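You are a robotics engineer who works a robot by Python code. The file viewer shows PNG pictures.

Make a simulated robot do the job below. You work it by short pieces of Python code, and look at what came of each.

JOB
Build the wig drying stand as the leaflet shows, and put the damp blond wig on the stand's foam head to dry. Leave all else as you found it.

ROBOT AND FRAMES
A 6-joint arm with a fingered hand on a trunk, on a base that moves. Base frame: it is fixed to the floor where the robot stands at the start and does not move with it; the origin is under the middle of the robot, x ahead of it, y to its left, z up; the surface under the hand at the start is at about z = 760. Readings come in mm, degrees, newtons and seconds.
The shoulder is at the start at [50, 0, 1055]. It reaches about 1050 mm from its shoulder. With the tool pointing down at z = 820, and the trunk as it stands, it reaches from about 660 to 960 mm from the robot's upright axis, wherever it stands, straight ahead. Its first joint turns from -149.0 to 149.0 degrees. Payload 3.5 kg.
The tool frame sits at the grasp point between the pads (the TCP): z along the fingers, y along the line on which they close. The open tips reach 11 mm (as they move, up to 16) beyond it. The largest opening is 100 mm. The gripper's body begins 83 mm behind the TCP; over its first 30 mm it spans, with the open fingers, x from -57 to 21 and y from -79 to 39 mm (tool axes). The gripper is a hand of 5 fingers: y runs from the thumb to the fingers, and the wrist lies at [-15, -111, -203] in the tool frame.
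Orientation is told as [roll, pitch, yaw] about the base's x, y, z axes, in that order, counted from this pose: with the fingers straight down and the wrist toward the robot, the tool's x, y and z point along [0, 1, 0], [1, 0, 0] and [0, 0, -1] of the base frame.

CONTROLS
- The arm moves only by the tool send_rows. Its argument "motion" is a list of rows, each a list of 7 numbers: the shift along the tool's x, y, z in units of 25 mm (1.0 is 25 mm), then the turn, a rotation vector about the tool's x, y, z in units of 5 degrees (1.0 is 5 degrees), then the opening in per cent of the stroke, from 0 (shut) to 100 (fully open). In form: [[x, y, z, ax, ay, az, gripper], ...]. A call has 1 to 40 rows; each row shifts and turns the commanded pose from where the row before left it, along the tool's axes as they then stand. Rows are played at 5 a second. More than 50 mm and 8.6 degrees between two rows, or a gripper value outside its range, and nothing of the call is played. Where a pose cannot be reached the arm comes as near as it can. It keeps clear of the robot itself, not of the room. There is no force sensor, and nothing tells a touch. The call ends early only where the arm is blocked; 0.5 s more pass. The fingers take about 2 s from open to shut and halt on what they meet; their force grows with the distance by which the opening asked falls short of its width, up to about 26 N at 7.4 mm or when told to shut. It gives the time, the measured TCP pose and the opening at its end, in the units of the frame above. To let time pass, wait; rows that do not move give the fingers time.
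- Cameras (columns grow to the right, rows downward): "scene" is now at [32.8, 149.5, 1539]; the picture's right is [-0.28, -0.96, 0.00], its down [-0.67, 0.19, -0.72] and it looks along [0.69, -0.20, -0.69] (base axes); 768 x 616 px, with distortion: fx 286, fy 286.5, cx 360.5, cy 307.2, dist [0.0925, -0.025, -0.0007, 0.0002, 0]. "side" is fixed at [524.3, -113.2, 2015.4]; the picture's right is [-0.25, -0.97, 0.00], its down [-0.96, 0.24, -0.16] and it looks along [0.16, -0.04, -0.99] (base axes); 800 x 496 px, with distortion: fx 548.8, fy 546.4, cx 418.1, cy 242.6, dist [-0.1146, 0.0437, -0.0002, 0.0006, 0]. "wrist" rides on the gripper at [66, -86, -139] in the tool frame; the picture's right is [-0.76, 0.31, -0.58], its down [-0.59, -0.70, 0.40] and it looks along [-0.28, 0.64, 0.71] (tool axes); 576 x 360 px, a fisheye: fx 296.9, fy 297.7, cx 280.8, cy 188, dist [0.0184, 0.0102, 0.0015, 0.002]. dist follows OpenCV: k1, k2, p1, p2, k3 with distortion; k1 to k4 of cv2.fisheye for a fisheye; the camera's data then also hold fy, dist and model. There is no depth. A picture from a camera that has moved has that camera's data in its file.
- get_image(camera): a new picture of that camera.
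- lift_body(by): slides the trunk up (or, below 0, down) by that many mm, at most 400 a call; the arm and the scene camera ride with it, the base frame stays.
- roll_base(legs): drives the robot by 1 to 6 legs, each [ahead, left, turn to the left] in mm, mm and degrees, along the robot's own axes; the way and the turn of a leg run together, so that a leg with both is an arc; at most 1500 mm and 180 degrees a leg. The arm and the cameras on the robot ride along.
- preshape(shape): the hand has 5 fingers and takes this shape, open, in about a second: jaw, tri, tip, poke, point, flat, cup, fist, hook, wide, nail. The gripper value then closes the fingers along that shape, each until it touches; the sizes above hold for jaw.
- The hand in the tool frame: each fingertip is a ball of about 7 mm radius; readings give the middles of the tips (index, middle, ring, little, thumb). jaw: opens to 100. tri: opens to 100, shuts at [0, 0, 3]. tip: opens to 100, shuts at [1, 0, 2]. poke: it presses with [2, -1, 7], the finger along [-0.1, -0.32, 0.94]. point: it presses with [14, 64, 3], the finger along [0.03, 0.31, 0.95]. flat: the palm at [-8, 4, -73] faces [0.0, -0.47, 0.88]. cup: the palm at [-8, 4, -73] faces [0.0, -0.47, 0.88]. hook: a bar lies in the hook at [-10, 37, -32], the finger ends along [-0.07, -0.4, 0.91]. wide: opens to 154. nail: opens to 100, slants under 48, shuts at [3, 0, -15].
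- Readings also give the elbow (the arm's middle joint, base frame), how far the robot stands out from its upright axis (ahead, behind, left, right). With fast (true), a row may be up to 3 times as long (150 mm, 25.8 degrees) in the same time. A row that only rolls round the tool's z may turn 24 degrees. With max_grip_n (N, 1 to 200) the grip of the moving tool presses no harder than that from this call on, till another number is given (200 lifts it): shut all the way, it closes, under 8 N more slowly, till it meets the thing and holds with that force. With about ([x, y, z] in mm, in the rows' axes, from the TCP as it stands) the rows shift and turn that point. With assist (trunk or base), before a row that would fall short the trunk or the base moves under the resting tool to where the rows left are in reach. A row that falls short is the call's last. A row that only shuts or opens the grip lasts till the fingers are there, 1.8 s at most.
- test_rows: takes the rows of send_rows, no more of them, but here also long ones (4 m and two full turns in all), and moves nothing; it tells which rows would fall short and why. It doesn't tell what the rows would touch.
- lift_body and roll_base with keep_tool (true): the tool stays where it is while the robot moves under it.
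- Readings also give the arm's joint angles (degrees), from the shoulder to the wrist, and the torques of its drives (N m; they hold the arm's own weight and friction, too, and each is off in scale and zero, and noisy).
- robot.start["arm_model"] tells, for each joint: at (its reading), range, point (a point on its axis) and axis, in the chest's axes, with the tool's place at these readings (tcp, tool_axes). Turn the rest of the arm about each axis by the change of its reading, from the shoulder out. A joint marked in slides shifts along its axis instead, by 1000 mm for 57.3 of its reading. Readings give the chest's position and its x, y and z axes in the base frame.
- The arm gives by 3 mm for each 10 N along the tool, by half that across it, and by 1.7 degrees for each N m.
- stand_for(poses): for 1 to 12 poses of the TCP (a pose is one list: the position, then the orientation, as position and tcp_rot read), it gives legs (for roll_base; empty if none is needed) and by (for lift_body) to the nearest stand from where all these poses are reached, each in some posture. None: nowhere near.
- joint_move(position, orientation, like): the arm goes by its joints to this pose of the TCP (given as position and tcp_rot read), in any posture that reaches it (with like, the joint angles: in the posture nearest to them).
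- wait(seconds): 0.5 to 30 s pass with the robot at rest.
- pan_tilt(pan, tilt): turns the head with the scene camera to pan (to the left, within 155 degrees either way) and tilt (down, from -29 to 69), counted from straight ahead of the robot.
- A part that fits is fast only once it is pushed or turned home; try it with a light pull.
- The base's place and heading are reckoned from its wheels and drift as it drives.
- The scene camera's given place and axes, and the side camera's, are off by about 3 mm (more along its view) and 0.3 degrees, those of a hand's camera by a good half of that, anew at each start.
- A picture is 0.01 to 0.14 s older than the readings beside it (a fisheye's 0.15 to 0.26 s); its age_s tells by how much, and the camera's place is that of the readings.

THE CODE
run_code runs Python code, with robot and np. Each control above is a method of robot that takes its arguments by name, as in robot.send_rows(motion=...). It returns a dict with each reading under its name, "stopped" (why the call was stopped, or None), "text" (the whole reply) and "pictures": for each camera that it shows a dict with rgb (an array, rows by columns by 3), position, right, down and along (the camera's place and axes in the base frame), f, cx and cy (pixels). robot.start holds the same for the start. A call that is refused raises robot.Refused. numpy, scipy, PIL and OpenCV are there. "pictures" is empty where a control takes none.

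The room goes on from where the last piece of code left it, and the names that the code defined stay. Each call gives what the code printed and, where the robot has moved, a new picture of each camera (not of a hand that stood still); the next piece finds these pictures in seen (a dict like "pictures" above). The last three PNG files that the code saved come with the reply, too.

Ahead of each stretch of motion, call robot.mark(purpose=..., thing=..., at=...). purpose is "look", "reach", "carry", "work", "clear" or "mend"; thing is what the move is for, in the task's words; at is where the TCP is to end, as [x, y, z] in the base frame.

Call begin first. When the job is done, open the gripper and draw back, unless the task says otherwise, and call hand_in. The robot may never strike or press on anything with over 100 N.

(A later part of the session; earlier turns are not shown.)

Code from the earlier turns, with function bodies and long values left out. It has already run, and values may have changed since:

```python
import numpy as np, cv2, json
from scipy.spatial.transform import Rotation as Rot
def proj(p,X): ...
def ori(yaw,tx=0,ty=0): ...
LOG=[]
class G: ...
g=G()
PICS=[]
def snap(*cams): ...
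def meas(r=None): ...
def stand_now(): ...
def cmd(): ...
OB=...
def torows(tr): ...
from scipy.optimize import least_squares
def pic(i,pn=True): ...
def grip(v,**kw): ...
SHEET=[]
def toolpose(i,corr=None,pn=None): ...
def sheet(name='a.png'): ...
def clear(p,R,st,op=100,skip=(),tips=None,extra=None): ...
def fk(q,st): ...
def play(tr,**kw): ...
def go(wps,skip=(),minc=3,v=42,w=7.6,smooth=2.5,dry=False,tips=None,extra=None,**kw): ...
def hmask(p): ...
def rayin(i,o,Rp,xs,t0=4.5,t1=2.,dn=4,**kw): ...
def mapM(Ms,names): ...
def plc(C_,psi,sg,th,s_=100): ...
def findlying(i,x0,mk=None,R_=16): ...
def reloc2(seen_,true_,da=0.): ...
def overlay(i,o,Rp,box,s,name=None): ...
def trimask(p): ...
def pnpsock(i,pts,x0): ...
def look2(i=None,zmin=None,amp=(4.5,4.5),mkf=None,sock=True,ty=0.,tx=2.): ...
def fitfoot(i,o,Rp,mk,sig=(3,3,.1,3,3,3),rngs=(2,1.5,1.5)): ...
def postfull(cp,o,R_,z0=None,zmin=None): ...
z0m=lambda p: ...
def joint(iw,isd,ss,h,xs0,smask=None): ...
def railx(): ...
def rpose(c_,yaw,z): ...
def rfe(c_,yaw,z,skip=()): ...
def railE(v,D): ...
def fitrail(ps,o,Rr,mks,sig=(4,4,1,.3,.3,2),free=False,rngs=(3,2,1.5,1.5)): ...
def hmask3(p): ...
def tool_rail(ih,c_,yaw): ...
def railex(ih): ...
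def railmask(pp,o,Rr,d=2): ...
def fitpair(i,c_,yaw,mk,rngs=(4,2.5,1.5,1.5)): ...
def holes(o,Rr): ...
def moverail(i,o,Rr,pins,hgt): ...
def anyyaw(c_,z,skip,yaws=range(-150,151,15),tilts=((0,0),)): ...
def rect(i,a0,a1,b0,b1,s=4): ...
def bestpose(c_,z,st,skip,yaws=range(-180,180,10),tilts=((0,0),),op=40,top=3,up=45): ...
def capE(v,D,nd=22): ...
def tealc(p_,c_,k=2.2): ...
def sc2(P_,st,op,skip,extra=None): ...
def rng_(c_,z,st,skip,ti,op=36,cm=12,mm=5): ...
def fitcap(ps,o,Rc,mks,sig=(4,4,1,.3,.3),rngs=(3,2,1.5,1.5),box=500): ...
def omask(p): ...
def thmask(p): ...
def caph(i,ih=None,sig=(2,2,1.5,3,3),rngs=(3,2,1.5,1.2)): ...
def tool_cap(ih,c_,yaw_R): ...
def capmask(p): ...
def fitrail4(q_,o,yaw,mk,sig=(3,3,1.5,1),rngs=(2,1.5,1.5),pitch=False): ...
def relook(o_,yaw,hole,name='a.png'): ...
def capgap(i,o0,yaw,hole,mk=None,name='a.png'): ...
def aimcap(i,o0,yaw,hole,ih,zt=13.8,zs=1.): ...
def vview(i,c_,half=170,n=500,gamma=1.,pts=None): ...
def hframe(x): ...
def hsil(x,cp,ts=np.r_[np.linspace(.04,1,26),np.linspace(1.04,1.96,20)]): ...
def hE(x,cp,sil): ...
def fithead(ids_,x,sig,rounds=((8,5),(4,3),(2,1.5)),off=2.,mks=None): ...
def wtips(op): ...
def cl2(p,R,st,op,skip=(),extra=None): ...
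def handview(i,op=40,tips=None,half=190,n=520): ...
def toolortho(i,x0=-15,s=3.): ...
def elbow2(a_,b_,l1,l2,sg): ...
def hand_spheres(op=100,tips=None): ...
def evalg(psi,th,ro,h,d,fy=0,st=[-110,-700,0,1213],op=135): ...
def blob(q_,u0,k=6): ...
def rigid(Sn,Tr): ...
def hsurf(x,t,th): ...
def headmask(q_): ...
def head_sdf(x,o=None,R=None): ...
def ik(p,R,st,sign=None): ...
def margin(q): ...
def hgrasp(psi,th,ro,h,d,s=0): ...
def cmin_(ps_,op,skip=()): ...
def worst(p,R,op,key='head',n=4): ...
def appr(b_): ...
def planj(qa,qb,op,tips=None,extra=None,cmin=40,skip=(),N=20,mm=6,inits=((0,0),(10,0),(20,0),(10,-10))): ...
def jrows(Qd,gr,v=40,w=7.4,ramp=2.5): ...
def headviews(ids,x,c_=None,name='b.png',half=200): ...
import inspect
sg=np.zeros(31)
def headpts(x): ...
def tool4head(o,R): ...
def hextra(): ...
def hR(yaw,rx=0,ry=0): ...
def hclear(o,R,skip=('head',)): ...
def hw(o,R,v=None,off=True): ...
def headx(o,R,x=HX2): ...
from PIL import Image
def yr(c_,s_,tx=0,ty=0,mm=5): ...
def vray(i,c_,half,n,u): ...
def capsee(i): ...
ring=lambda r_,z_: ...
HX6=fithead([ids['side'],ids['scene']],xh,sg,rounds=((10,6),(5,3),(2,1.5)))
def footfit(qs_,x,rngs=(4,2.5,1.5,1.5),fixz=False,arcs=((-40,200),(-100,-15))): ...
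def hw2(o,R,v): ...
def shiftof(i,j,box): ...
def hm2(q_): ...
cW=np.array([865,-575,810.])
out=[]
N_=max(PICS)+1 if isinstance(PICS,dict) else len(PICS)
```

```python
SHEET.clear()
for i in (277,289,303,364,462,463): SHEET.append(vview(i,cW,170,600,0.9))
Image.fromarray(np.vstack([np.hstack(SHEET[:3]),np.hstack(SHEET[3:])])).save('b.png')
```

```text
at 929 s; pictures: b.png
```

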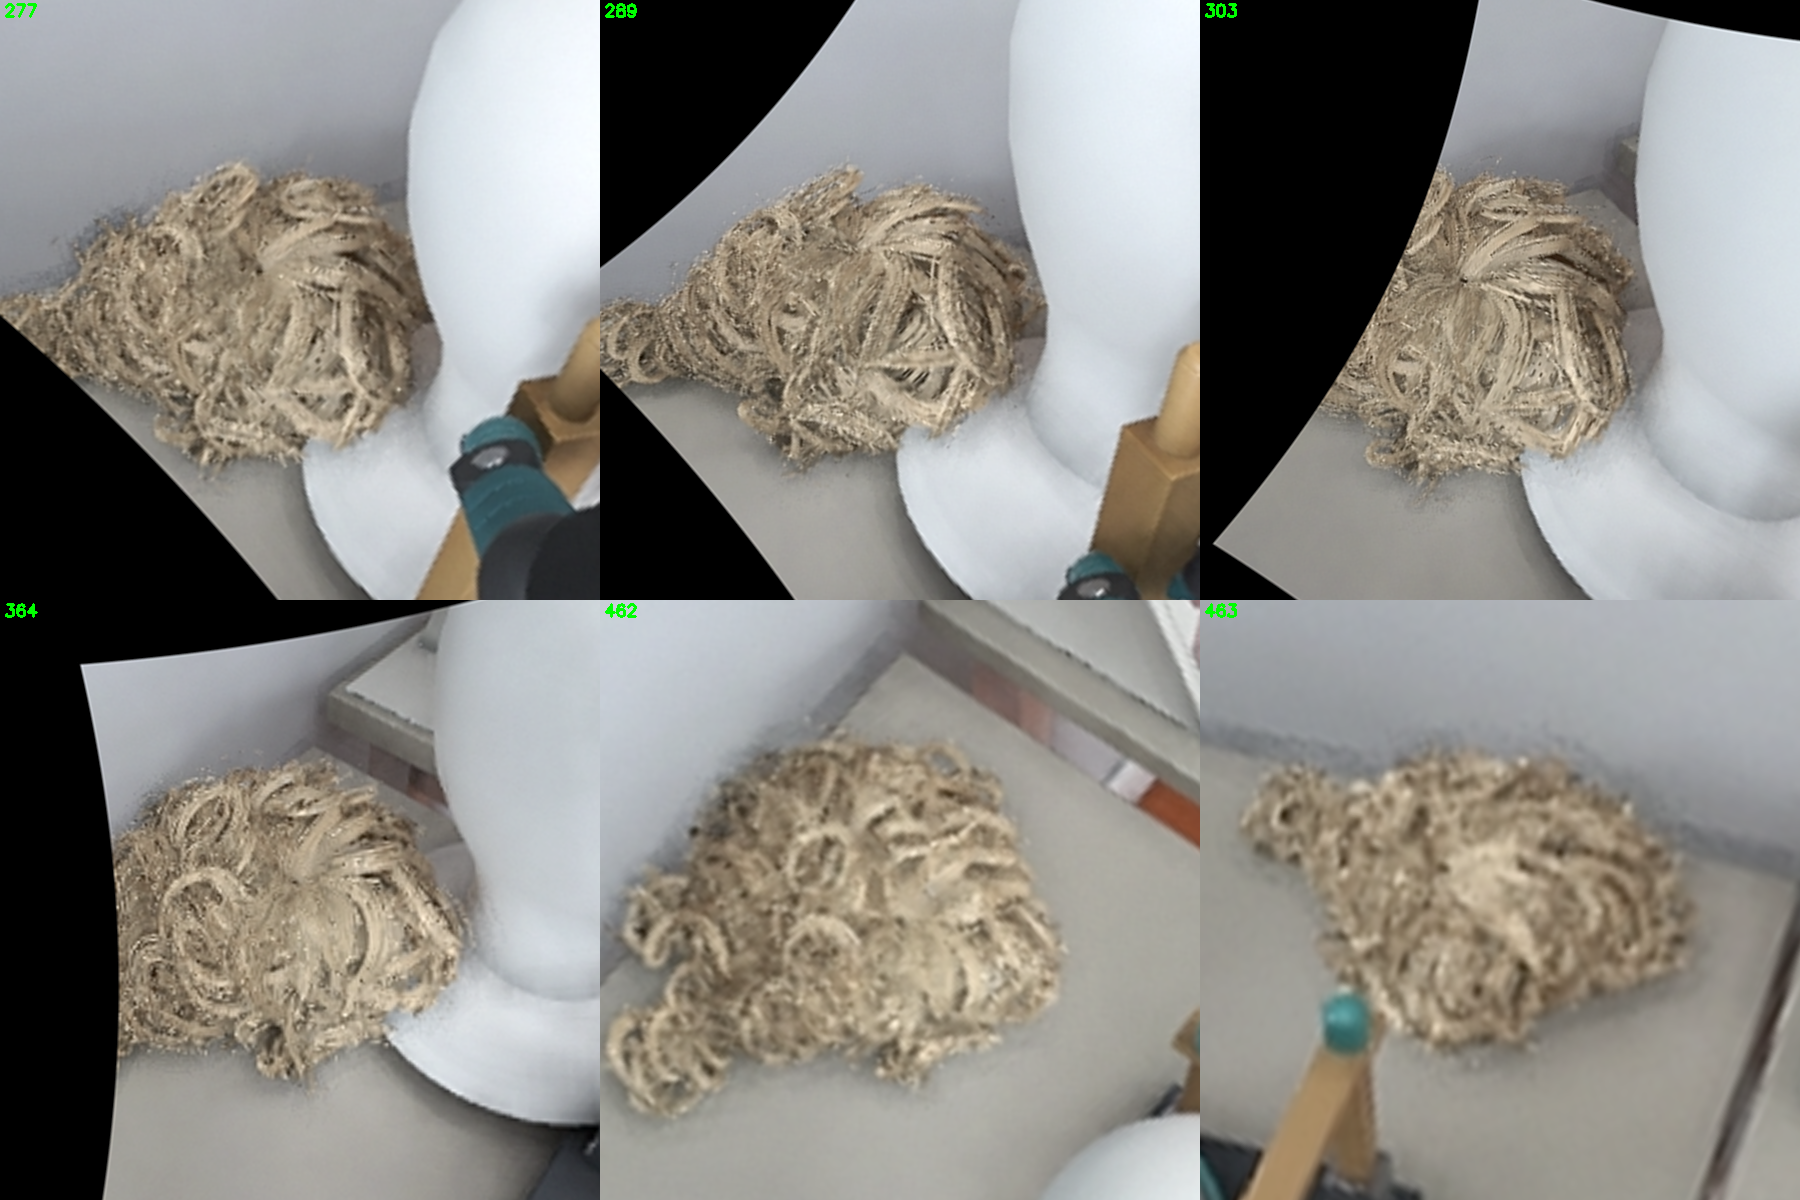

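```python
def tri_(rays):
    A=sum(np.eye(3)-np.outer(d,d) for _,d in rays); b=sum((np.eye(3)-np.outer(d,d))@cp for cp,d in rays); X=np.linalg.solve(A,b); return X,[round(float(np.linalg.norm(np.cross(X-cp,d))),1) for cp,d in rays]
print(tri_([vray(i,cW,170,600,u) for i,u in ((277,(262,268)),(289,(255,243)),(303,(263,280)),(364,(297,280)))]))
SHEET.clear()
for i in (4,5,7): SHEET.append(vview(i,[620,-590,810],220,600,0.9))
for i in (10,11,14): SHEET.append(vview(i,[620,-590,830],110,600,0.9,np.array([[604,-591,830.]])))
Image.fromarray(np.vstack([np.hstack(SHEET[:3]),np.hstack(SHEET[3:])])).save('b.png')
```

```text
(array([ 844.14, -545.79,  862.71]), [0.7, 1.6, 2.4, 3.6])
at 929 s; pictures: b.png
```

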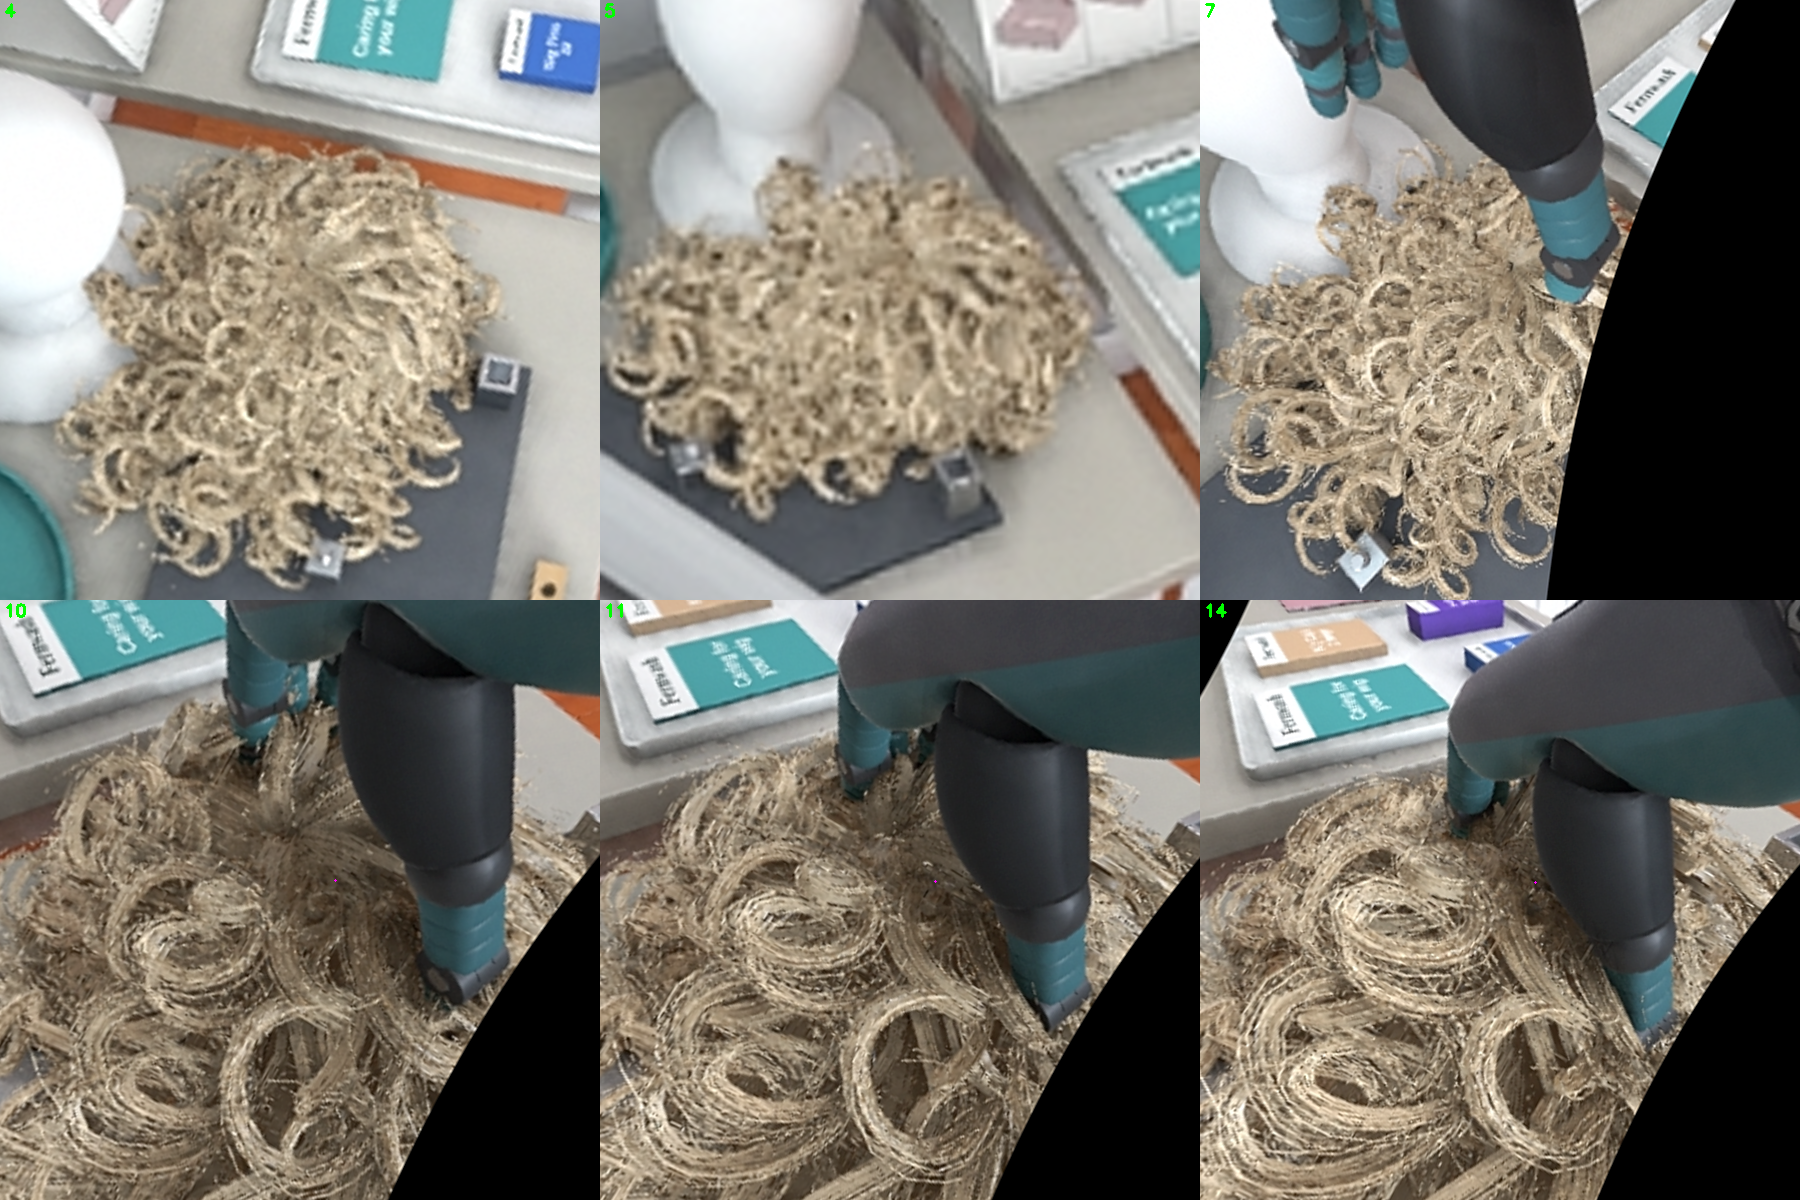

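```python
st=stand_now(); pm,Rm=meas(); pc,Rc=cmd()
HXS=HX6.copy(); HXS[:6]=[567.3,-408.2,866.5,0,0,0]
OB['head']=head_sdf(HXS)
print(OB['wig'](np.array([[844,-546,863.],[885,-580,850],[820,-600,840]])))
pA=pc+[0,0,-15.5]; RA=Rc
for op in (100,115,130,145): print(op,{k:round(v) for k,v in clear(pA,RA,st,op,(),wtips(op)).items() if v<45})
best=[]
for az in range(195,245,5):
    for el in (5,10,15,20,25,30):
        d=np.array([np.cos(np.radians(az))*np.cos(np.radians(el)),np.sin(np.radians(az))*np.cos(np.radians(el)),np.sin(np.radians(el))])
        cs=[clear(pA+d*s,RA,st,125,('wig','leaflet','wall','leaflet2','tray2','boxes2','table2','rest','towel'),wtips(125)) for s in (15,30,45,60,80)]
        best.append((round(min(c_['head'] for c_ in cs),1),round(min(min(v for k,v in c_.items() if k not in('head','column','spk2')) for c_ in cs)),az,el,round(cs[-1]['head']),round(margin(ik(pA+d*80,RA,st)[0]))))
best.sort(key=lambda b:-min(b[0]+8,b[1])); print(best[:10])
for yaw in (20,30,40):
    for tx in (0,-8,-15):
        print(yaw,tx,[ (round(margin(ik(np.array([848,-555,z]),ori(yaw,tx),st,-1)[0]))) for z in (810,830,930)],ik(np.array([848,-555,830]),ori(yaw,tx),st,-1)[0].round())
```

```text
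[17.52 -8.    6.08]
100 {'head': -1, 'column': 25, 'spk2': 34, 'railR': 30, 'capFR': 44}
115 {'head': 7, 'column': 27, 'spk2': 43, 'railR': 30, 'capFR': 44}
130 {'head': 10, 'column': 30, 'railR': 30, 'capFR': 44}
145 {'head': 18, 'column': 38, 'railR': 26, 'capFR': 44}
[(9.3, 17, 195, 25, 16, 23), (10.5, 16, 195, 20, 20, 23), (7.8, 19, 195, 30, 12, 23), (11.6, 15, 195, 15, 24, 23), (10.2, 15, 200, 30, 17, 21), (12.0, 14, 195, 10, 27, 24), (10.9, 11, 195, 5, 28, 25), (11.4, 11, 200, 25, 21, 21), (12.2, 10, 205, 30, 22, 20), (12.7, 9, 200, 20, 25, 21)]
20 0 [3, 4, 10] [-28.  77.   0.  18.  -8. -40.  12.]
20 -8 [10, 12, 18] [-28.  75.   0.  17. -12. -31.  16.]
20 -15 [15, 17, 24] [-28.  74.   0.  16. -18. -23.  22.]
30 0 [2, 4, 9] [-26.  77.   0.  18.   3. -40.  -5.]
30 -8 [9, 11, 18] [-26.  75.   0.  17.   5. -30.  -6.]
30 -15 [14, 16, 24] [-26.  74.   0.  16.   7. -22.  -9.]
40 0 [0, 2, 7] [-25.  77.   0.  19.  13. -42. -22.]
40 -8 [7, 9, 15] [-24.  75.   0.  17.  20. -33. -28.]
40 -15 [12, 14, 21] [-24.  74.   0.  17.  29. -26. -36.]
at 929 s; pictures: none, as the robot has not moved
```

```python
def wig_sdf(X):
    a_=(X-np.array([868,-560,765.]))/np.array([112,112,108.]); return (np.linalg.norm(a_,axis=1)-1)*108
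OB['wig']=wig_sdf
az,el=196,18; d=np.array([np.cos(np.radians(az))*np.cos(np.radians(el)),np.sin(np.radians(az))*np.cos(np.radians(el)),np.sin(np.radians(el))])
pB=pA+d*60; qA=ik(pA,RA,st,1)[0]; qB=ik(pB,RA,st,1)[0]
pW=np.array([846,-556,935.]); RW=ori(30,-8); qW=ik(pW,RW,st,-1)[0]; print(qA.round(),qB.round(),qW.round())
Qd=planj(qB,qW,125,wtips(125),cmin=35,skip=('column','spk2'),inits=((8,-3),(12,-5),(5,0)))
for q in Qd[::25]:
    p,R=fk(q,st); print(q.round(),p.round(),R[:,2].round(2),round(margin(q)),{k:round(v) for k,v in clear(p,R,st,125,('column','spk2'),wtips(125)).items() if v<45})
```

```text
[-58.  68.   0.   7.  89.  47.   4.] [-63.  68.   0.   5.  91.  51.   4.] [-26.  83.   0.  16.   4. -38.  -5.]
planj cost 12.2 viol 0.5 [  1.  12. -10.   3.  10.  -0.  -6.   1.  -4.   2.  11.   0.  -4.  -0. -10.  -0.  10.  -0.]
[-63.  68.   0.   5.  91.  51.   4.] [ 511. -435.  949.] [ 0.62  0.71 -0.33] 27 {'head': 16, 'postFR': 21, 'railR': 20, 'capFR': 15}
[-65.  71.   0.   3.  88.  63.   3.] [ 497. -476. 1024.] [ 0.75  0.61 -0.24] 15 {'head': 34}
[-66.  75.   0.   1.  85.  71.   2.] [ 488. -509. 1087.] [ 0.83  0.53 -0.15] 7 {'head': 39}
[-65.  78.   0.   1.  81.  72.   2.] [ 495. -517. 1136.] [ 0.86  0.51 -0.07] 6 {}
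[-62.  81.   0.   2.  77.  66.   1.] [ 527. -496. 1172.] [ 0.83  0.56 -0.02] 12 {'head': 41}
[-57.  84.   0.   4.  72.  54.   1.] [ 579. -456. 1198.] [ 0.75  0.66 -0.01] 23 {'head': 34}
[-51.  86.   0.   6.  67.  37.   0.] [ 640. -415. 1210.] [ 0.63  0.77 -0.07] 38 {'head': 26}
[-44.  87.   0.   9.  61.  20.  -0.] [ 697. -392. 1205.] [ 0.5   0.85 -0.19] 49 {'head': 42}
[-39.  88.   0.  10.  54.   6.  -1.] [ 740. -392. 1185.] [ 0.39  0.86 -0.34] 50 {'head': 42}
[-36.  88.   0.  11.  47.  -4.  -2.] [ 763. -409. 1160.] [ 0.32  0.81 -0.48] 46 {'head': 31}
[-34.  88.   0.  11.  40.  -9.  -3.] [ 769. -431. 1136.] [ 0.31  0.74 -0.59] 47 {}
[-33.  87.   0.  10.  33. -11.  -3.] [ 766. -451. 1115.] [ 0.32  0.66 -0.67] 49 {}
[-32.  87.   0.  10.  27. -12.  -4.] [ 762. -466. 1094.] [ 0.35  0.58 -0.74] 49 {}
[-32.  86.   0.  10.  20. -15.  -5.] [ 767. -478. 1067.] [ 0.35  0.49 -0.8 ] 48 {}
[-31.  85.   0.  11.  15. -20.  -5.] [ 784. -493. 1030.] [ 0.32  0.38 -0.87] 45 {}
[-29.  84.   0.  13.   9. -28.  -5.] [ 813. -518.  984.] [ 0.24  0.23 -0.94] 33 {}
[-26.  83.   0.  16.   4. -38.  -5.] [ 846. -556.  935.] [ 0.12  0.07 -0.99] 19 {}
at 929 s; pictures: none, as the robot has not moved
```

```python
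src=inspect.getsource(planj).replace('def planj(','def planj2(').replace("d=np.zeros(18); d[1]=i0[0]; d[2]=i0[1];","d=np.zeros(18); d[:len(i0)]=i0;").replace("if np.abs(best.fun[:nv]).max()<1.5: break","pass").replace('max_nfev=25','max_nfev=40')
exec(src)
Qd=planj2(qB,qW,125,wtips(125),cmin=32,skip=('column','spk2','wall','leaflet','rest','towel','tray2','boxes2','table2','postFL','postBL','railL','capFL','capBL','struts','tray','sockets'),inits=((8,3,-10,0,5,0),(12,2,-12,0,8,0,0,2,-5,0,5,0)),N=24)
for q in Qd[::25]:
    p,R=fk(q,st); print(q.round(),p.round(),R[:,2].round(2),round(margin(q)),{k:round(v) for k,v in clear(p,R,st,125,('column','spk2'),wtips(125)).items() if v<45})
```

```text
planj cost 13.4 viol 0.8 [  8.   4. -11.  -0.  15.  -9.  -5.   1.  -6.  -0.  13.  -4.  -5.   1.  -8.  -1.   9.  -2.]
[-63.  68.   0.   5.  91.  51.   4.] [ 511. -435.  949.] [ 0.62  0.71 -0.33] 27 {'head': 16, 'postFR': 21, 'railR': 20, 'capFR': 15}
[-64.  70.   0.   3.  84.  64.  -6.] [ 506. -487. 1022.] [ 0.78  0.55 -0.31] 16 {'head': 32}
[-64.  73.   0.   1.  77.  74. -14.] [ 503. -531. 1086.] [ 0.89  0.4  -0.23] 8 {'head': 36}
[-61.  75.   0.   1.  71.  78. -19.] [ 515. -557. 1130.] [ 0.94  0.3  -0.17] 6 {}
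[-57.  76.   0.   2.  66.  74. -22.] [ 554. -562. 1151.] [ 0.95  0.28 -0.14] 10 {'head': 40}
[-50.  77.   0.   3.  62.  63. -23.] [ 618. -553. 1151.] [ 0.93  0.33 -0.18] 19 {'head': 32}
[-43.  78.   0.   5.  58.  48. -21.] [ 693. -542. 1133.] [ 0.87  0.42 -0.27] 31 {'head': 38}
[-36.  78.   0.   7.  54.  31. -18.] [ 761. -539. 1102.] [ 0.77  0.51 -0.39] 40 {'head': 41}
[-31.  79.   0.   9.  49.  17. -15.] [ 806. -544. 1070.] [ 0.65  0.57 -0.51] 41 {}
[-28.  79.   0.  10.  44.   5. -13.] [ 826. -549. 1043.] [ 0.54  0.58 -0.61] 41 {}
[-27.  80.   0.  11.  38.  -2. -12.] [ 826. -547. 1026.] [ 0.46  0.55 -0.69] 42 {}
[-27.  80.   0.  11.  31.  -7. -12.] [ 816. -538. 1018.] [ 0.42  0.5  -0.75] 42 {}
[-28.  81.   0.  11.  24. -10. -11.] [ 805. -526. 1012.] [ 0.41  0.44 -0.8 ] 43 {}
[-29.  82.   0.  11.  18. -14. -11.] [ 801. -517. 1003.] [ 0.38  0.37 -0.85] 44 {}
[-29.  82.   0.  12.  13. -20. -10.] [ 808. -516.  986.] [ 0.33  0.29 -0.9 ] 39 {}
[-28.  83.   0.  14.   8. -28.  -8.] [ 825. -530.  961.] [ 0.24  0.19 -0.95] 30 {}
[-26.  83.   0.  16.   4. -38.  -5.] [ 846. -556.  935.] [ 0.12  0.07 -0.99] 19 {}
at 929 s; pictures: none, as the robot has not moved
```

```python
from scipy.interpolate import PchipInterpolator, CubicSpline
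def jspline(K,n=601):
    K=np.array(K,float); P_=[fk(q,st) for q in K]; s=np.r_[0,np.cumsum([max(np.linalg.norm(b_[0]-a_[0])/40,np.degrees(np.linalg.norm(Rot.from_matrix(a_[1].T@b_[1]).as_rotvec()))/7.4) for a_,b_ in zip(P_,P_[1:])])]
    return CubicSpline(s,K,bc_type='natural')(np.linspace(0,s[-1],n))
K=[qA,qB,[-64.3,70.5,0,2.6,83,66,-7],[-61,74,0,1.4,73,77,-17],[-52,76.5,0,2.7,63,68,-22],[-40,78,0,6.5,50,40,-19],[-31,80.5,0,11,30,3,-13],qW]
Qd=jspline(K)
for q in Qd[::30]:
    p,R=fk(q,st); print(q.round(),p.round(),R[:,2].round(2),round(margin(q)),{k:round(v) for k,v in clear(p,R,st,125,('column','spk2'),wtips(125)).items() if v<45})
```

```text
[-58.  68.   0.   7.  89.  47.   4.] [ 566. -419.  931.] [ 0.62  0.71 -0.33] 30 {'head': 9, 'railR': 30, 'capFR': 44}
[-62.  68.   0.   5.  91.  49.   4.] [ 521. -430.  943.] [ 0.62  0.71 -0.33] 30 {'head': 13, 'postFR': 26, 'railR': 22, 'capFR': 21}
[-64.  68.   0.   4.  90.  54.   2.] [ 500. -446.  965.] [ 0.65  0.68 -0.34] 23 {'head': 22, 'postFR': 22, 'railR': 24, 'capFR': 10}
[-64.  69.   0.   3.  87.  60.  -3.] [ 499. -468.  996.] [ 0.72  0.61 -0.33] 18 {'head': 32, 'capFR': 32}
[-64.  71.   0.   3.  82.  67.  -8.] [ 504. -495. 1034.] [ 0.8   0.52 -0.3 ] 15 {'head': 32}
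[-64.  72.   0.   2.  79.  73. -12.] [ 506. -525. 1072.] [ 0.88  0.41 -0.25] 11 {'head': 32}
[-62.  74.   0.   1.  74.  77. -16.] [ 516. -550. 1106.] [ 0.92  0.33 -0.2 ] 8 {'head': 37}
[-58.  75.   0.   2.  69.  75. -19.] [ 545. -564. 1133.] [ 0.94  0.29 -0.16] 10 {'head': 38}
[-53.  76.   0.   2.  64.  70. -22.] [ 589. -566. 1149.] [ 0.95  0.28 -0.15] 14 {'head': 39}
[-48.  77.   0.   4.  59.  61. -22.] [ 636. -560. 1153.] [ 0.93  0.32 -0.17] 21 {'head': 44}
[-44.  78.   0.   5.  55.  52. -21.] [ 680. -546. 1144.] [ 0.9   0.39 -0.22] 29 {'head': 40}
[-40.  78.   0.   6.  51.  42. -19.] [ 718. -530. 1129.] [ 0.84  0.46 -0.29] 37 {'head': 27}
[-37.  78.   0.   8.  46.  31. -17.] [ 749. -516. 1111.] [ 0.77  0.51 -0.37] 40 {'head': 22}
[-35.  79.   0.   9.  41.  22. -16.] [ 775. -505. 1092.] [ 0.7   0.54 -0.47] 41 {'head': 24}
[-33.  80.   0.  10.  35.  12. -14.] [ 795. -498. 1070.] [ 0.62  0.54 -0.57] 42 {'head': 31}
[-31.  81.   0.  11.  30.   3. -13.] [ 810. -495. 1047.] [ 0.54  0.51 -0.67] 43 {'head': 41}
[-30.  81.   0.  12.  25.  -6. -12.] [ 822. -498. 1023.] [ 0.46  0.46 -0.76] 41 {}
[-28.  82.   0.  13.  19. -14. -10.] [ 831. -505.  998.] [ 0.37  0.39 -0.84] 35 {}
[-28.  82.   0.  14.  14. -22.  -8.] [ 837. -518.  974.] [ 0.29  0.29 -0.91] 29 {}
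[-27.  83.   0.  15.   9. -30.  -7.] [ 842. -534.  953.] [ 0.2   0.19 -0.96] 24 {}
[-26.  83.   0.  16.   4. -38.  -5.] [ 846. -556.  935.] [ 0.12  0.07 -0.99] 19 {}
at 929 s; pictures: none, as the robot has not moved
```

```python
SK=('column','spk2','wall','leaflet','rest','towel','tray2','boxes2','table2','postFL','postBL','railL','capFL','capBL','struts','tray','sockets','table','leaflet2','postBR')
K0=np.array(K,float); J6=[0,1,3,4,5,6]; SC6=np.array([1,1,.3,2,1.5,2.])
def mkK(d): K_=K0.copy(); K_[1:-1,J6]+=d.reshape(-1,6)*SC6; return K_
def fK(d):
    Q=jspline(mkK(d),41); r=[]; X=[]
    for n,q in enumerate(Q):
        p,R=fk(q,st); X.append(p); c_=clear(p,R,st,125,SK,wtips(125)); dd=np.linalg.norm(p-pA)
        r+=[max(0,min(34,9+.16*dd)-c_['head'])*.6]+[max(0,24-c_[k])*.6 for k in ('postFR','railR','capFR','capBR')]+[max(0,8-margin(q))]
    X=np.array(X); return np.r_[r,(np.diff(X,axis=0)*.03).ravel(),(np.diff(X,2,axis=0)*.12).ravel(),d*.08]
sol=least_squares(fK,np.zeros(6*(len(K0)-2)),max_nfev=25,ftol=1e-3); Qd=jspline(mkK(sol.x))
for q in Qd[::25]:
    p,R=fk(q,st); print(q.round(),p.round(),R[:,2].round(2),round(margin(q)),{k:round(v) for k,v in clear(p,R,st,125,('column','spk2'),wtips(125)).items() if v<45})
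trW,QW=jrows(Qd,125/1.54)
```

```text
[-58.  68.   0.   7.  89.  47.   4.] [ 566. -419.  931.] [ 0.62  0.71 -0.33] 30 {'head': 9, 'railR': 30, 'capFR': 44}
[-61.  69.   0.   7.  94.  52.   8.] [ 547. -426.  951.] [ 0.68  0.68 -0.28] 31 {'head': 14, 'postFR': 42, 'railR': 31, 'capFR': 37}
[-63.  71.   0.   6.  96.  57.  10.] [ 528. -435.  971.] [ 0.72  0.65 -0.25] 33 {'head': 18, 'postFR': 34, 'railR': 29, 'capFR': 26}
[-64.  71.   0.   5.  95.  60.   7.] [ 512. -448.  993.] [ 0.74  0.63 -0.25] 27 {'head': 23, 'postFR': 38, 'railR': 38, 'capFR': 26}
[-65.  72.   0.   4.  91.  63.   1.] [ 501. -463. 1016.] [ 0.75  0.6  -0.27] 20 {'head': 30, 'capFR': 45}
[-65.  72.   0.   3.  87.  66.  -5.] [ 495. -482. 1039.] [ 0.78  0.56 -0.29] 15 {'head': 34}
[-65.  73.   0.   2.  84.  70. -10.] [ 495. -504. 1059.] [ 0.82  0.49 -0.29] 11 {'head': 35}
[-64.  73.   0.   1.  81.  73. -14.] [ 502. -526. 1076.] [ 0.87  0.42 -0.28] 8 {'head': 36}
[-62.  74.   0.   1.  78.  74. -17.] [ 517. -544. 1090.] [ 0.9   0.35 -0.26] 8 {'head': 35}
[-59.  74.   0.   2.  73.  73. -20.] [ 541. -558. 1102.] [ 0.92  0.31 -0.24] 9 {'head': 34}
[-54.  74.   0.   2.  67.  69. -22.] [ 576. -565. 1109.] [ 0.93  0.3  -0.23] 12 {'head': 35}
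[-50.  74.   0.   3.  62.  62. -23.] [ 615. -565. 1109.] [ 0.91  0.32 -0.24] 16 {'head': 40}
[-45.  74.   0.   4.  58.  53. -22.] [ 652. -559. 1104.] [ 0.88  0.38 -0.28] 21 {}
[-42.  75.   0.   5.  54.  43. -20.] [ 686. -551. 1095.] [ 0.83  0.45 -0.34] 26 {'head': 40}
[-38.  76.   0.   6.  50.  34. -18.] [ 716. -543. 1085.] [ 0.77  0.5  -0.4 ] 32 {'head': 37}
[-35.  77.   0.   7.  46.  26. -17.] [ 741. -536. 1073.] [ 0.71  0.53 -0.46] 38 {'head': 38}
[-33.  77.   0.   8.  40.  18. -16.] [ 762. -531. 1059.] [ 0.66  0.53 -0.54] 39 {'head': 41}
[-31.  78.   0.   9.  35.  11. -15.] [ 781. -527. 1043.] [ 0.61  0.51 -0.61] 40 {}
[-30.  79.   0.  10.  30.   4. -15.] [ 797. -525. 1026.] [ 0.56  0.47 -0.68] 41 {}
[-29.  79.   0.  11.  25.  -2. -14.] [ 811. -524. 1008.] [ 0.5   0.43 -0.75] 41 {}
[-28.  80.   0.  12.  20.  -9. -13.] [ 821. -525.  991.] [ 0.43  0.37 -0.82] 42 {}
[-27.  81.   0.  13.  16. -16. -11.] [ 830. -529.  974.] [ 0.36  0.31 -0.88] 36 {}
[-27.  81.   0.  14.  12. -24.  -9.] [ 837. -535.  958.] [ 0.28  0.24 -0.93] 30 {}
[-27.  82.   0.  15.   8. -31.  -7.] [ 842. -544.  945.] [ 0.2   0.16 -0.97] 24 {}
[-26.  83.   0.  16.   4. -38.  -5.] [ 846. -556.  935.] [ 0.12  0.07 -0.99] 19 {}
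rows 27 min|q6| 0.9 margin 8.3
at 929 s; pictures: none, as the robot has not moved
```

```python
robot.mark(purpose='carry',thing='foam head',at=pA.round().tolist())
r=go([(pA,RA,0,4)],skip=('head','spk2','column'),tips=wtips(100))
robot.mark(purpose='clear',thing='foam head',at=[528,-435,971])
r=grip(125/1.54); print(r['fingertips'])
ids=snap('side','scene','wrist')
x_=HX6.copy(); x_[:6]=[567,-408,866,0,0,0]
HXS=fithead([ids['side'],ids['scene']],x_,sg,rounds=((8,5),(4,3),(2,1.5)),off=0.3)
j=ids['side']; print('capFL',shiftof(453,j,(480,328,505,352)),'capBR',shiftof(453,j,(606,200,628,222)))
print(robot.test_rows(motion=torows(trW+[trW[-1]]))['text'])
```

```text
rows 8 margin 29.5 jump 0 qmin [-58.  68.   0.   7.  89.  47.   2.] qmax [-58.  69.   0.   7.  90.  47.   4.] {'postFR': 47, 'railR': 30, 'capFR': 44}
t 930.3 at [ 565.2 -420.8  932.8] err [-0.4 -1.9  2.1] rerr [-0.15  0.01  0.06] w 84.8 F [-4.7 -5.5  3.5] t6 0.08
t 932.2 at [ 565.  -417.8  930.5] err [-0.5  1.1 -0.2] rerr [ 0.19  0.1  -0.03] w 126.5 F [-0.6 -0.5 -0.5] t6 0.03
  tips [[5.7, 68.6, -7.6], [-11.4, 70.9, -3.6], [-27.9, 70.2, -7.1], [-44.0, 65.2, -30.5], [-1.7, -73.3, -3.2]]
[[5.7, 68.6, -7.6], [-11.4, 70.9, -3.6], [-27.9, 70.2, -7.1], [-44.0, 65.2, -30.5], [-1.7, -73.3, -3.2]]
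pics {'side': 465, 'scene': 466, 'wrist': 467}
[ 567.63 -407.18  867.54   -0.13   -0.05    3.16  105.04   32.63  273.25    1.     46.54   42.24   47.77   66.79   80.81   87.86   87.71   46.33   46.2
   43.43   51.65   64.08   72.93   74.51   -6.23   -5.6     0.83   11.11   10.19    5.15    0.27] rms 0.50 n 182 
 sd [0.4 0.4 0.6 0.1 0.1 1. ] 
 off [-0.3 -0.8  0.3  0.8]
capFL [-0.03 -0.01] capBR [-0.01  0.01]
every row is in reach
fingertips at the last pose, as now bent (base frame): [[910.0, -511.0, 952.0], [922.0, -524.0, 948.0], [930.0, -539.0, 951.0], [932.0, -557.0, 973.0], [797.0, -592.0, 928.0]]
at 932 s; pictures: scene, wrist, side
```

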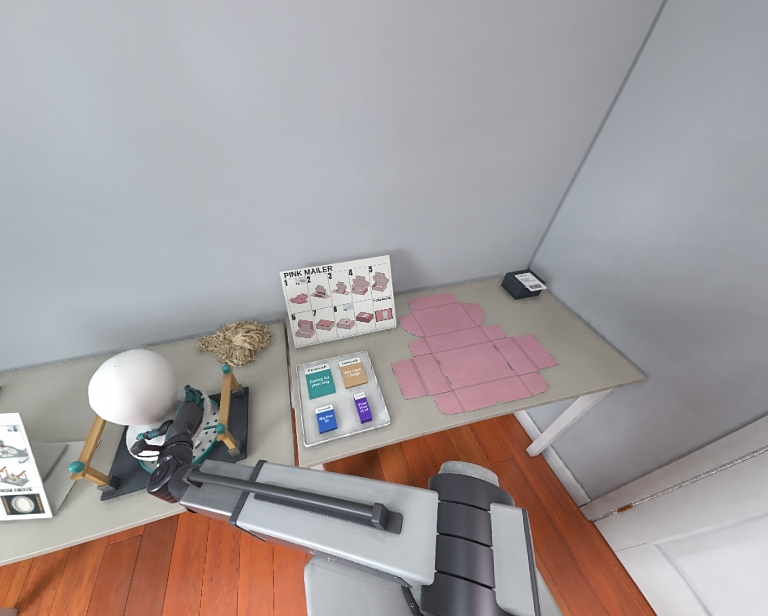

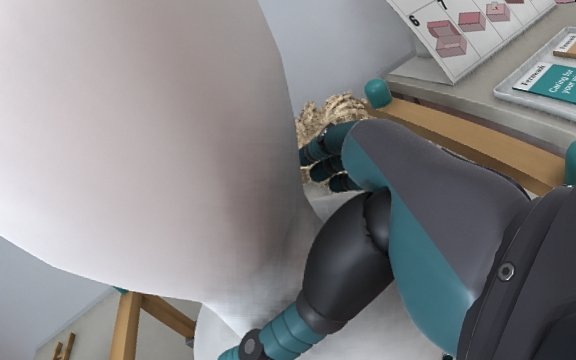

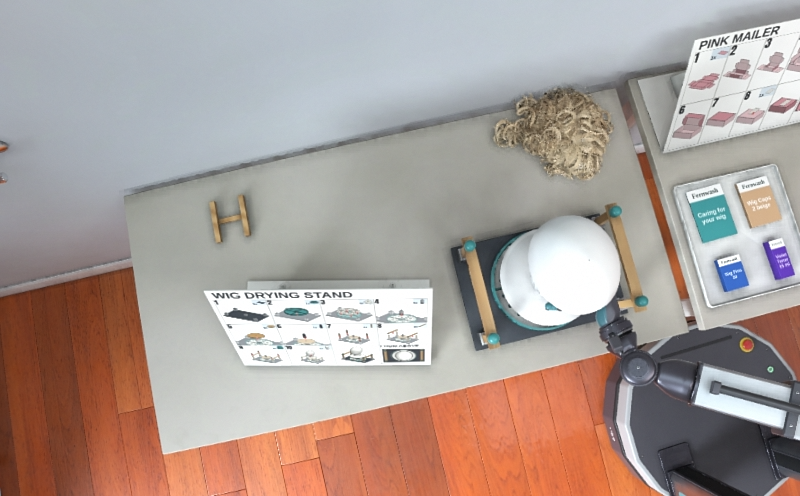

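```python
OB['head']=head_sdf(HXS)
n=len(trW); trW2=[(p,R,float(np.interp(k,[12,n-3],[125,80]))/1.54) for k,(p,R,_) in enumerate(trW)]; trW2+= [trW2[-1]]
print(min(clear(p,R,st,125,(),wtips(125))['head'] for p,R,_ in trW2[1:]))
robot.mark(purpose='reach',thing='blond wig',at=[846,-556,830])
r=play(trW2); g.sign=-1; print(r['joint angles'],r['fingertips'])
ids=snap('side','scene','wrist')
```

```text
14.514443801703692
t 938.3 at [ 848.  -554.7  934.5] err [ 2.   1.3 -0.5] rerr [ 0.41 -0.11  0.04] w 80.7 F [0.2 0.2 0.1] t6 -0.03
[-26.0, 82.9, 0.0, 15.8, 4.6, -37.8, -5.8] [[5.9, 47.0, 2.1], [-11.8, 46.6, 4.5], [-27.1, 47.2, 0.9], [-42.2, 47.2, -16.6], [0.3, -48.3, 3.8]]
pics {'side': 468, 'scene': 469, 'wrist': 470}
at 938 s; pictures: scene, wrist, side
```

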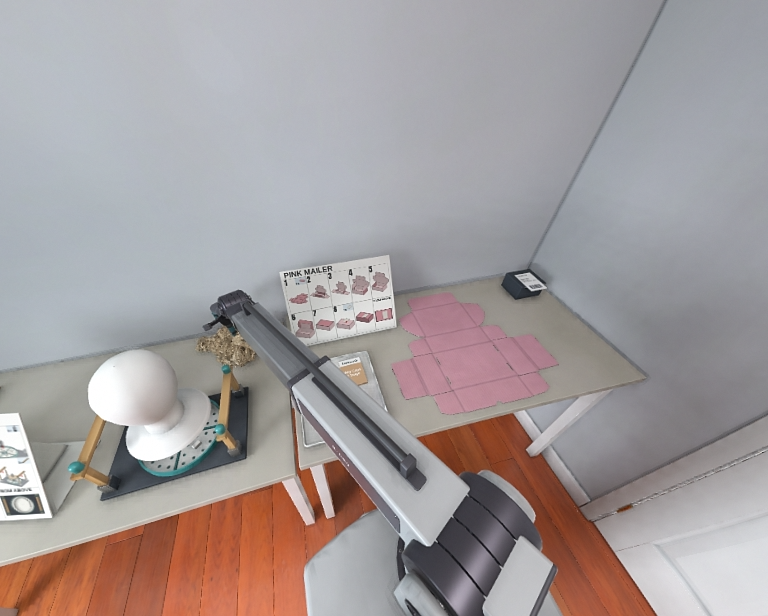

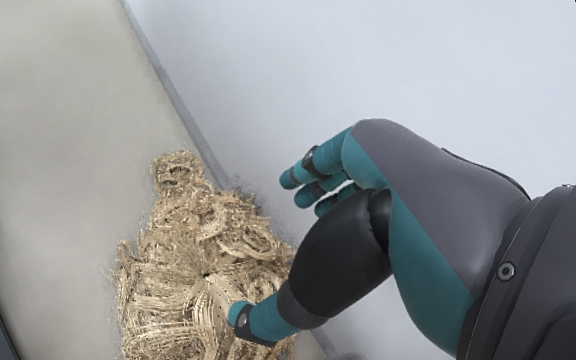

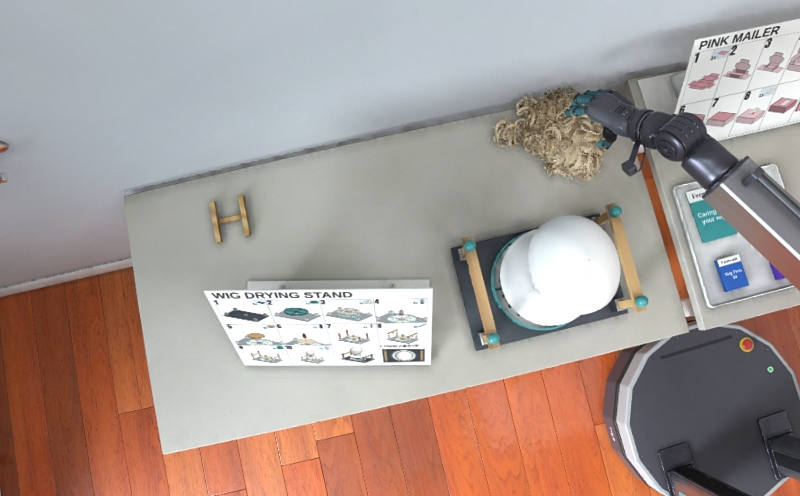

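```python
SHEET.clear()
wh=np.array([844,-546,862.])
SHEET.append(vview(470,wh,130,800,0.9,np.array([wh]))); SHEET.append(vview(465,wh,130,800,0.9,np.array([wh])))
SHEET.append(vview(466,wh,130,800,0.9,np.array([wh]))); SHEET.append(vview(421 if PICS[421]['cam']=='side' else 424,wh,130,800,0.9,np.array([wh])))
Image.fromarray(np.vstack([np.hstack(SHEET[:2]),np.hstack(SHEET[2:])])).save('b.png')
print(pic(470)['position'])
```

```text
[ 720.97 -554.   1059.72]
at 938 s; pictures: b.png
```

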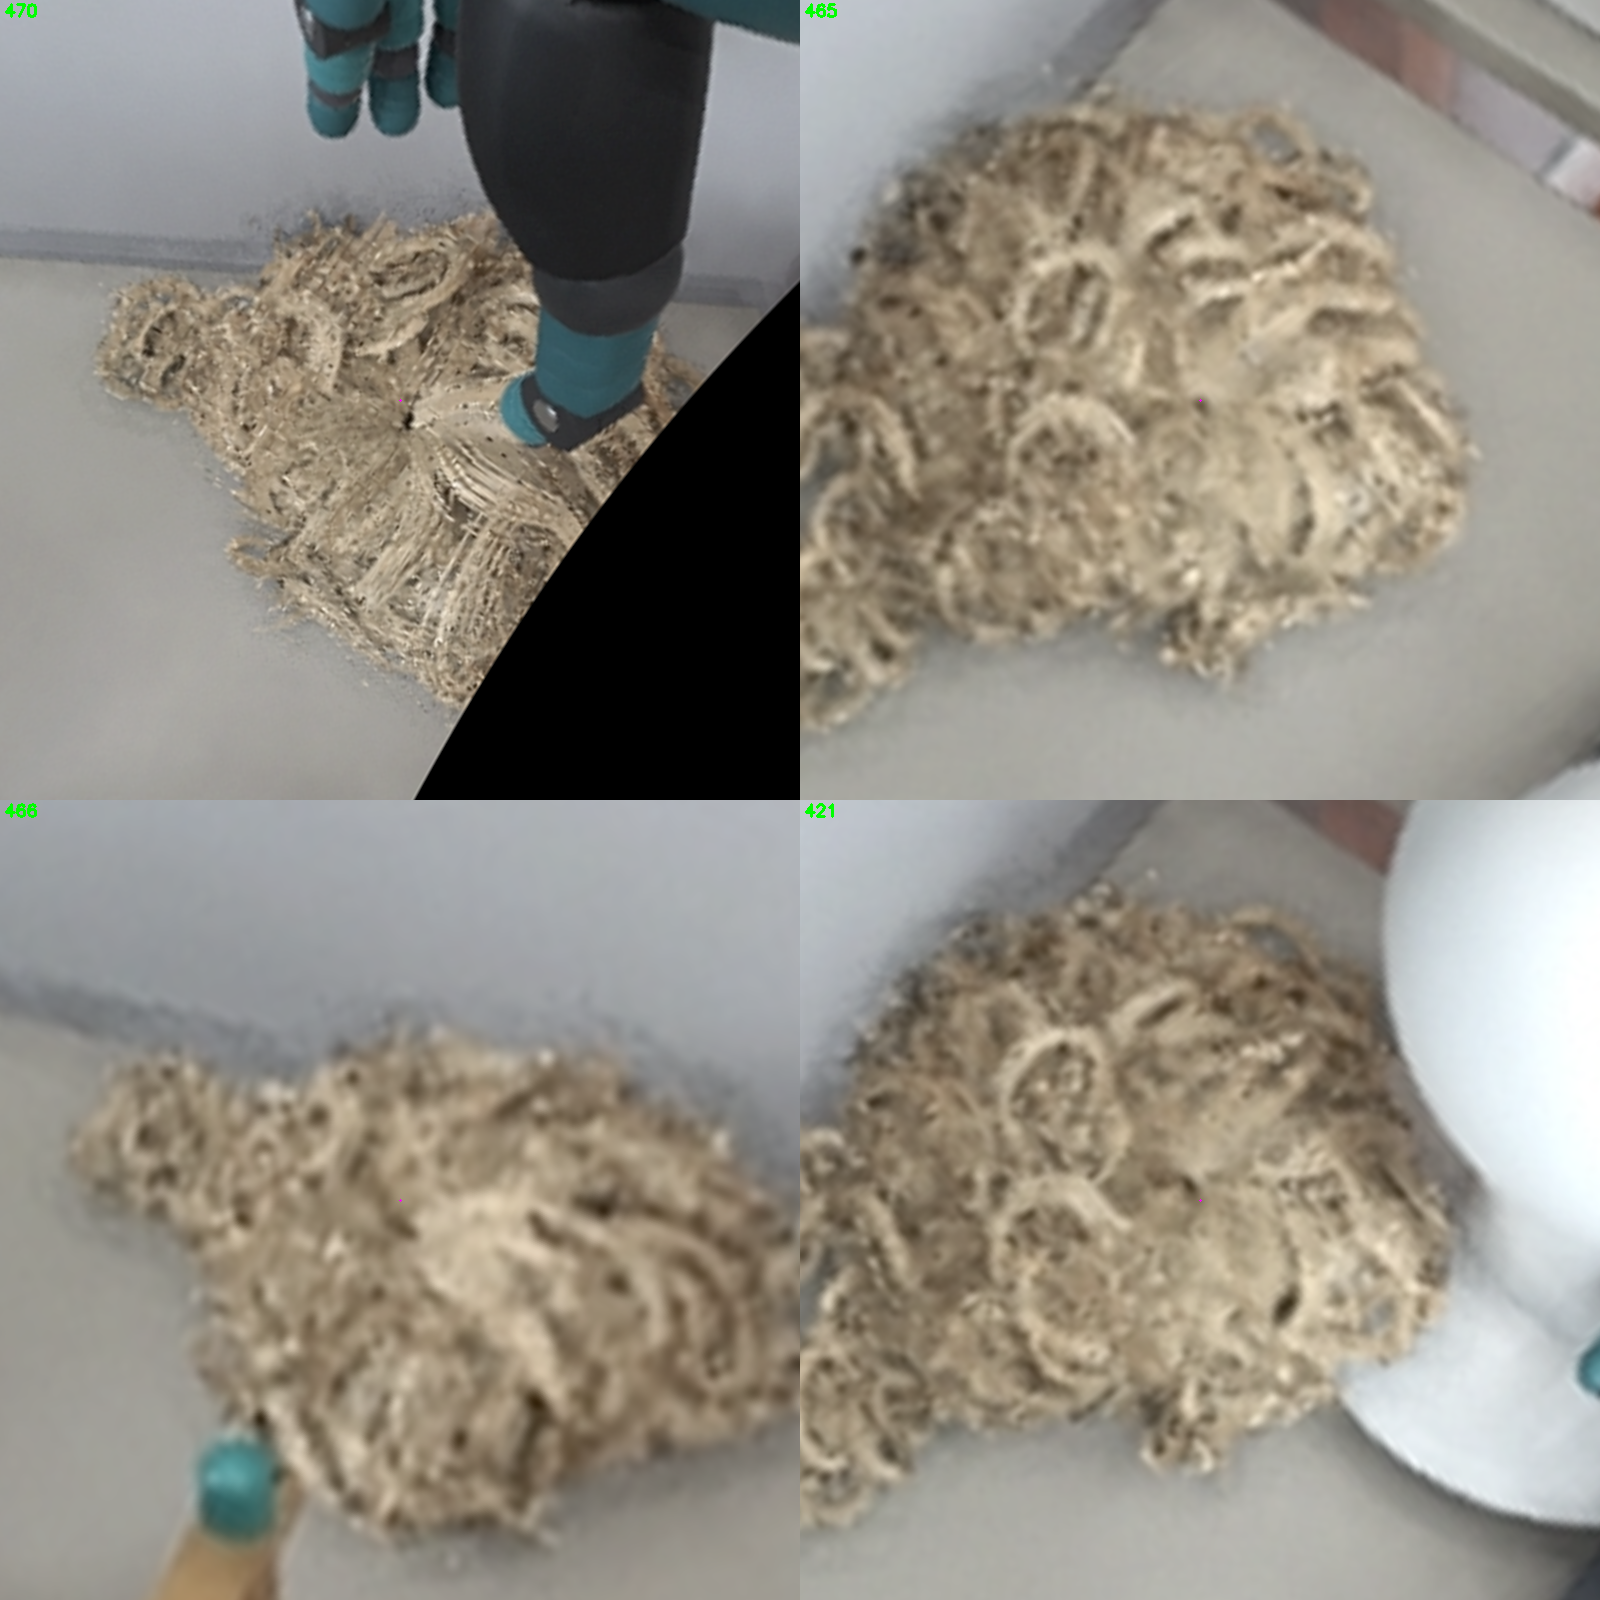

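```python
print(tri_([vray(i,wh,130,800,u) for i,u in ((470,(408,422)),(465,(402,406)),(466,(400,425)))]))
st=stand_now()
robot.mark(purpose='reach',thing='blond wig',at=[845,-557,813])
r=go([(np.array([843,-557,860.]),ori(30,-8),88/1.54,25),(np.array([844,-557,813.]),ori(30,-8),88/1.54,14)],skip=('wig',))
ids=snap('side','wrist'); print(r['fingertips'])
SHEET.clear(); SHEET.append(vview(ids['wrist'],[845,-555,830],120,780,0.9)); SHEET.append(vview(ids['side'],[865,-560,820],160,780,0.9)); sheet('b.png')
```

```text
(array([ 843.28, -547.98,  851.44]), [1.6, 1.6, 1.5])
rows 10 margin 11.3 jump 2 qmin [-26.  74.   0.  16.   4. -38.  -6.] qmax [-26.  83.   0.  17.   5. -29.  -5.] {'table': 35, 'postBR': 35, 'railR': 23, 'capBR': 28}
t 940.7 at [ 842.3 -557.   813. ] err [-1.7 -0.   0. ] rerr [ 0.41 -0.11  0.04] w 88.6 F [-0.8 -0.6  1.1] t6 0.02
pics {'side': 471, 'wrist': 472}
[[5.5, 49.7, 2.4], [-11.3, 50.4, 3.1], [-27.6, 50.9, 1.7], [-43.7, 49.2, -18.4], [0.5, -52.0, 3.4]]
at 941 s; pictures: scene, wrist, side, b.png
```

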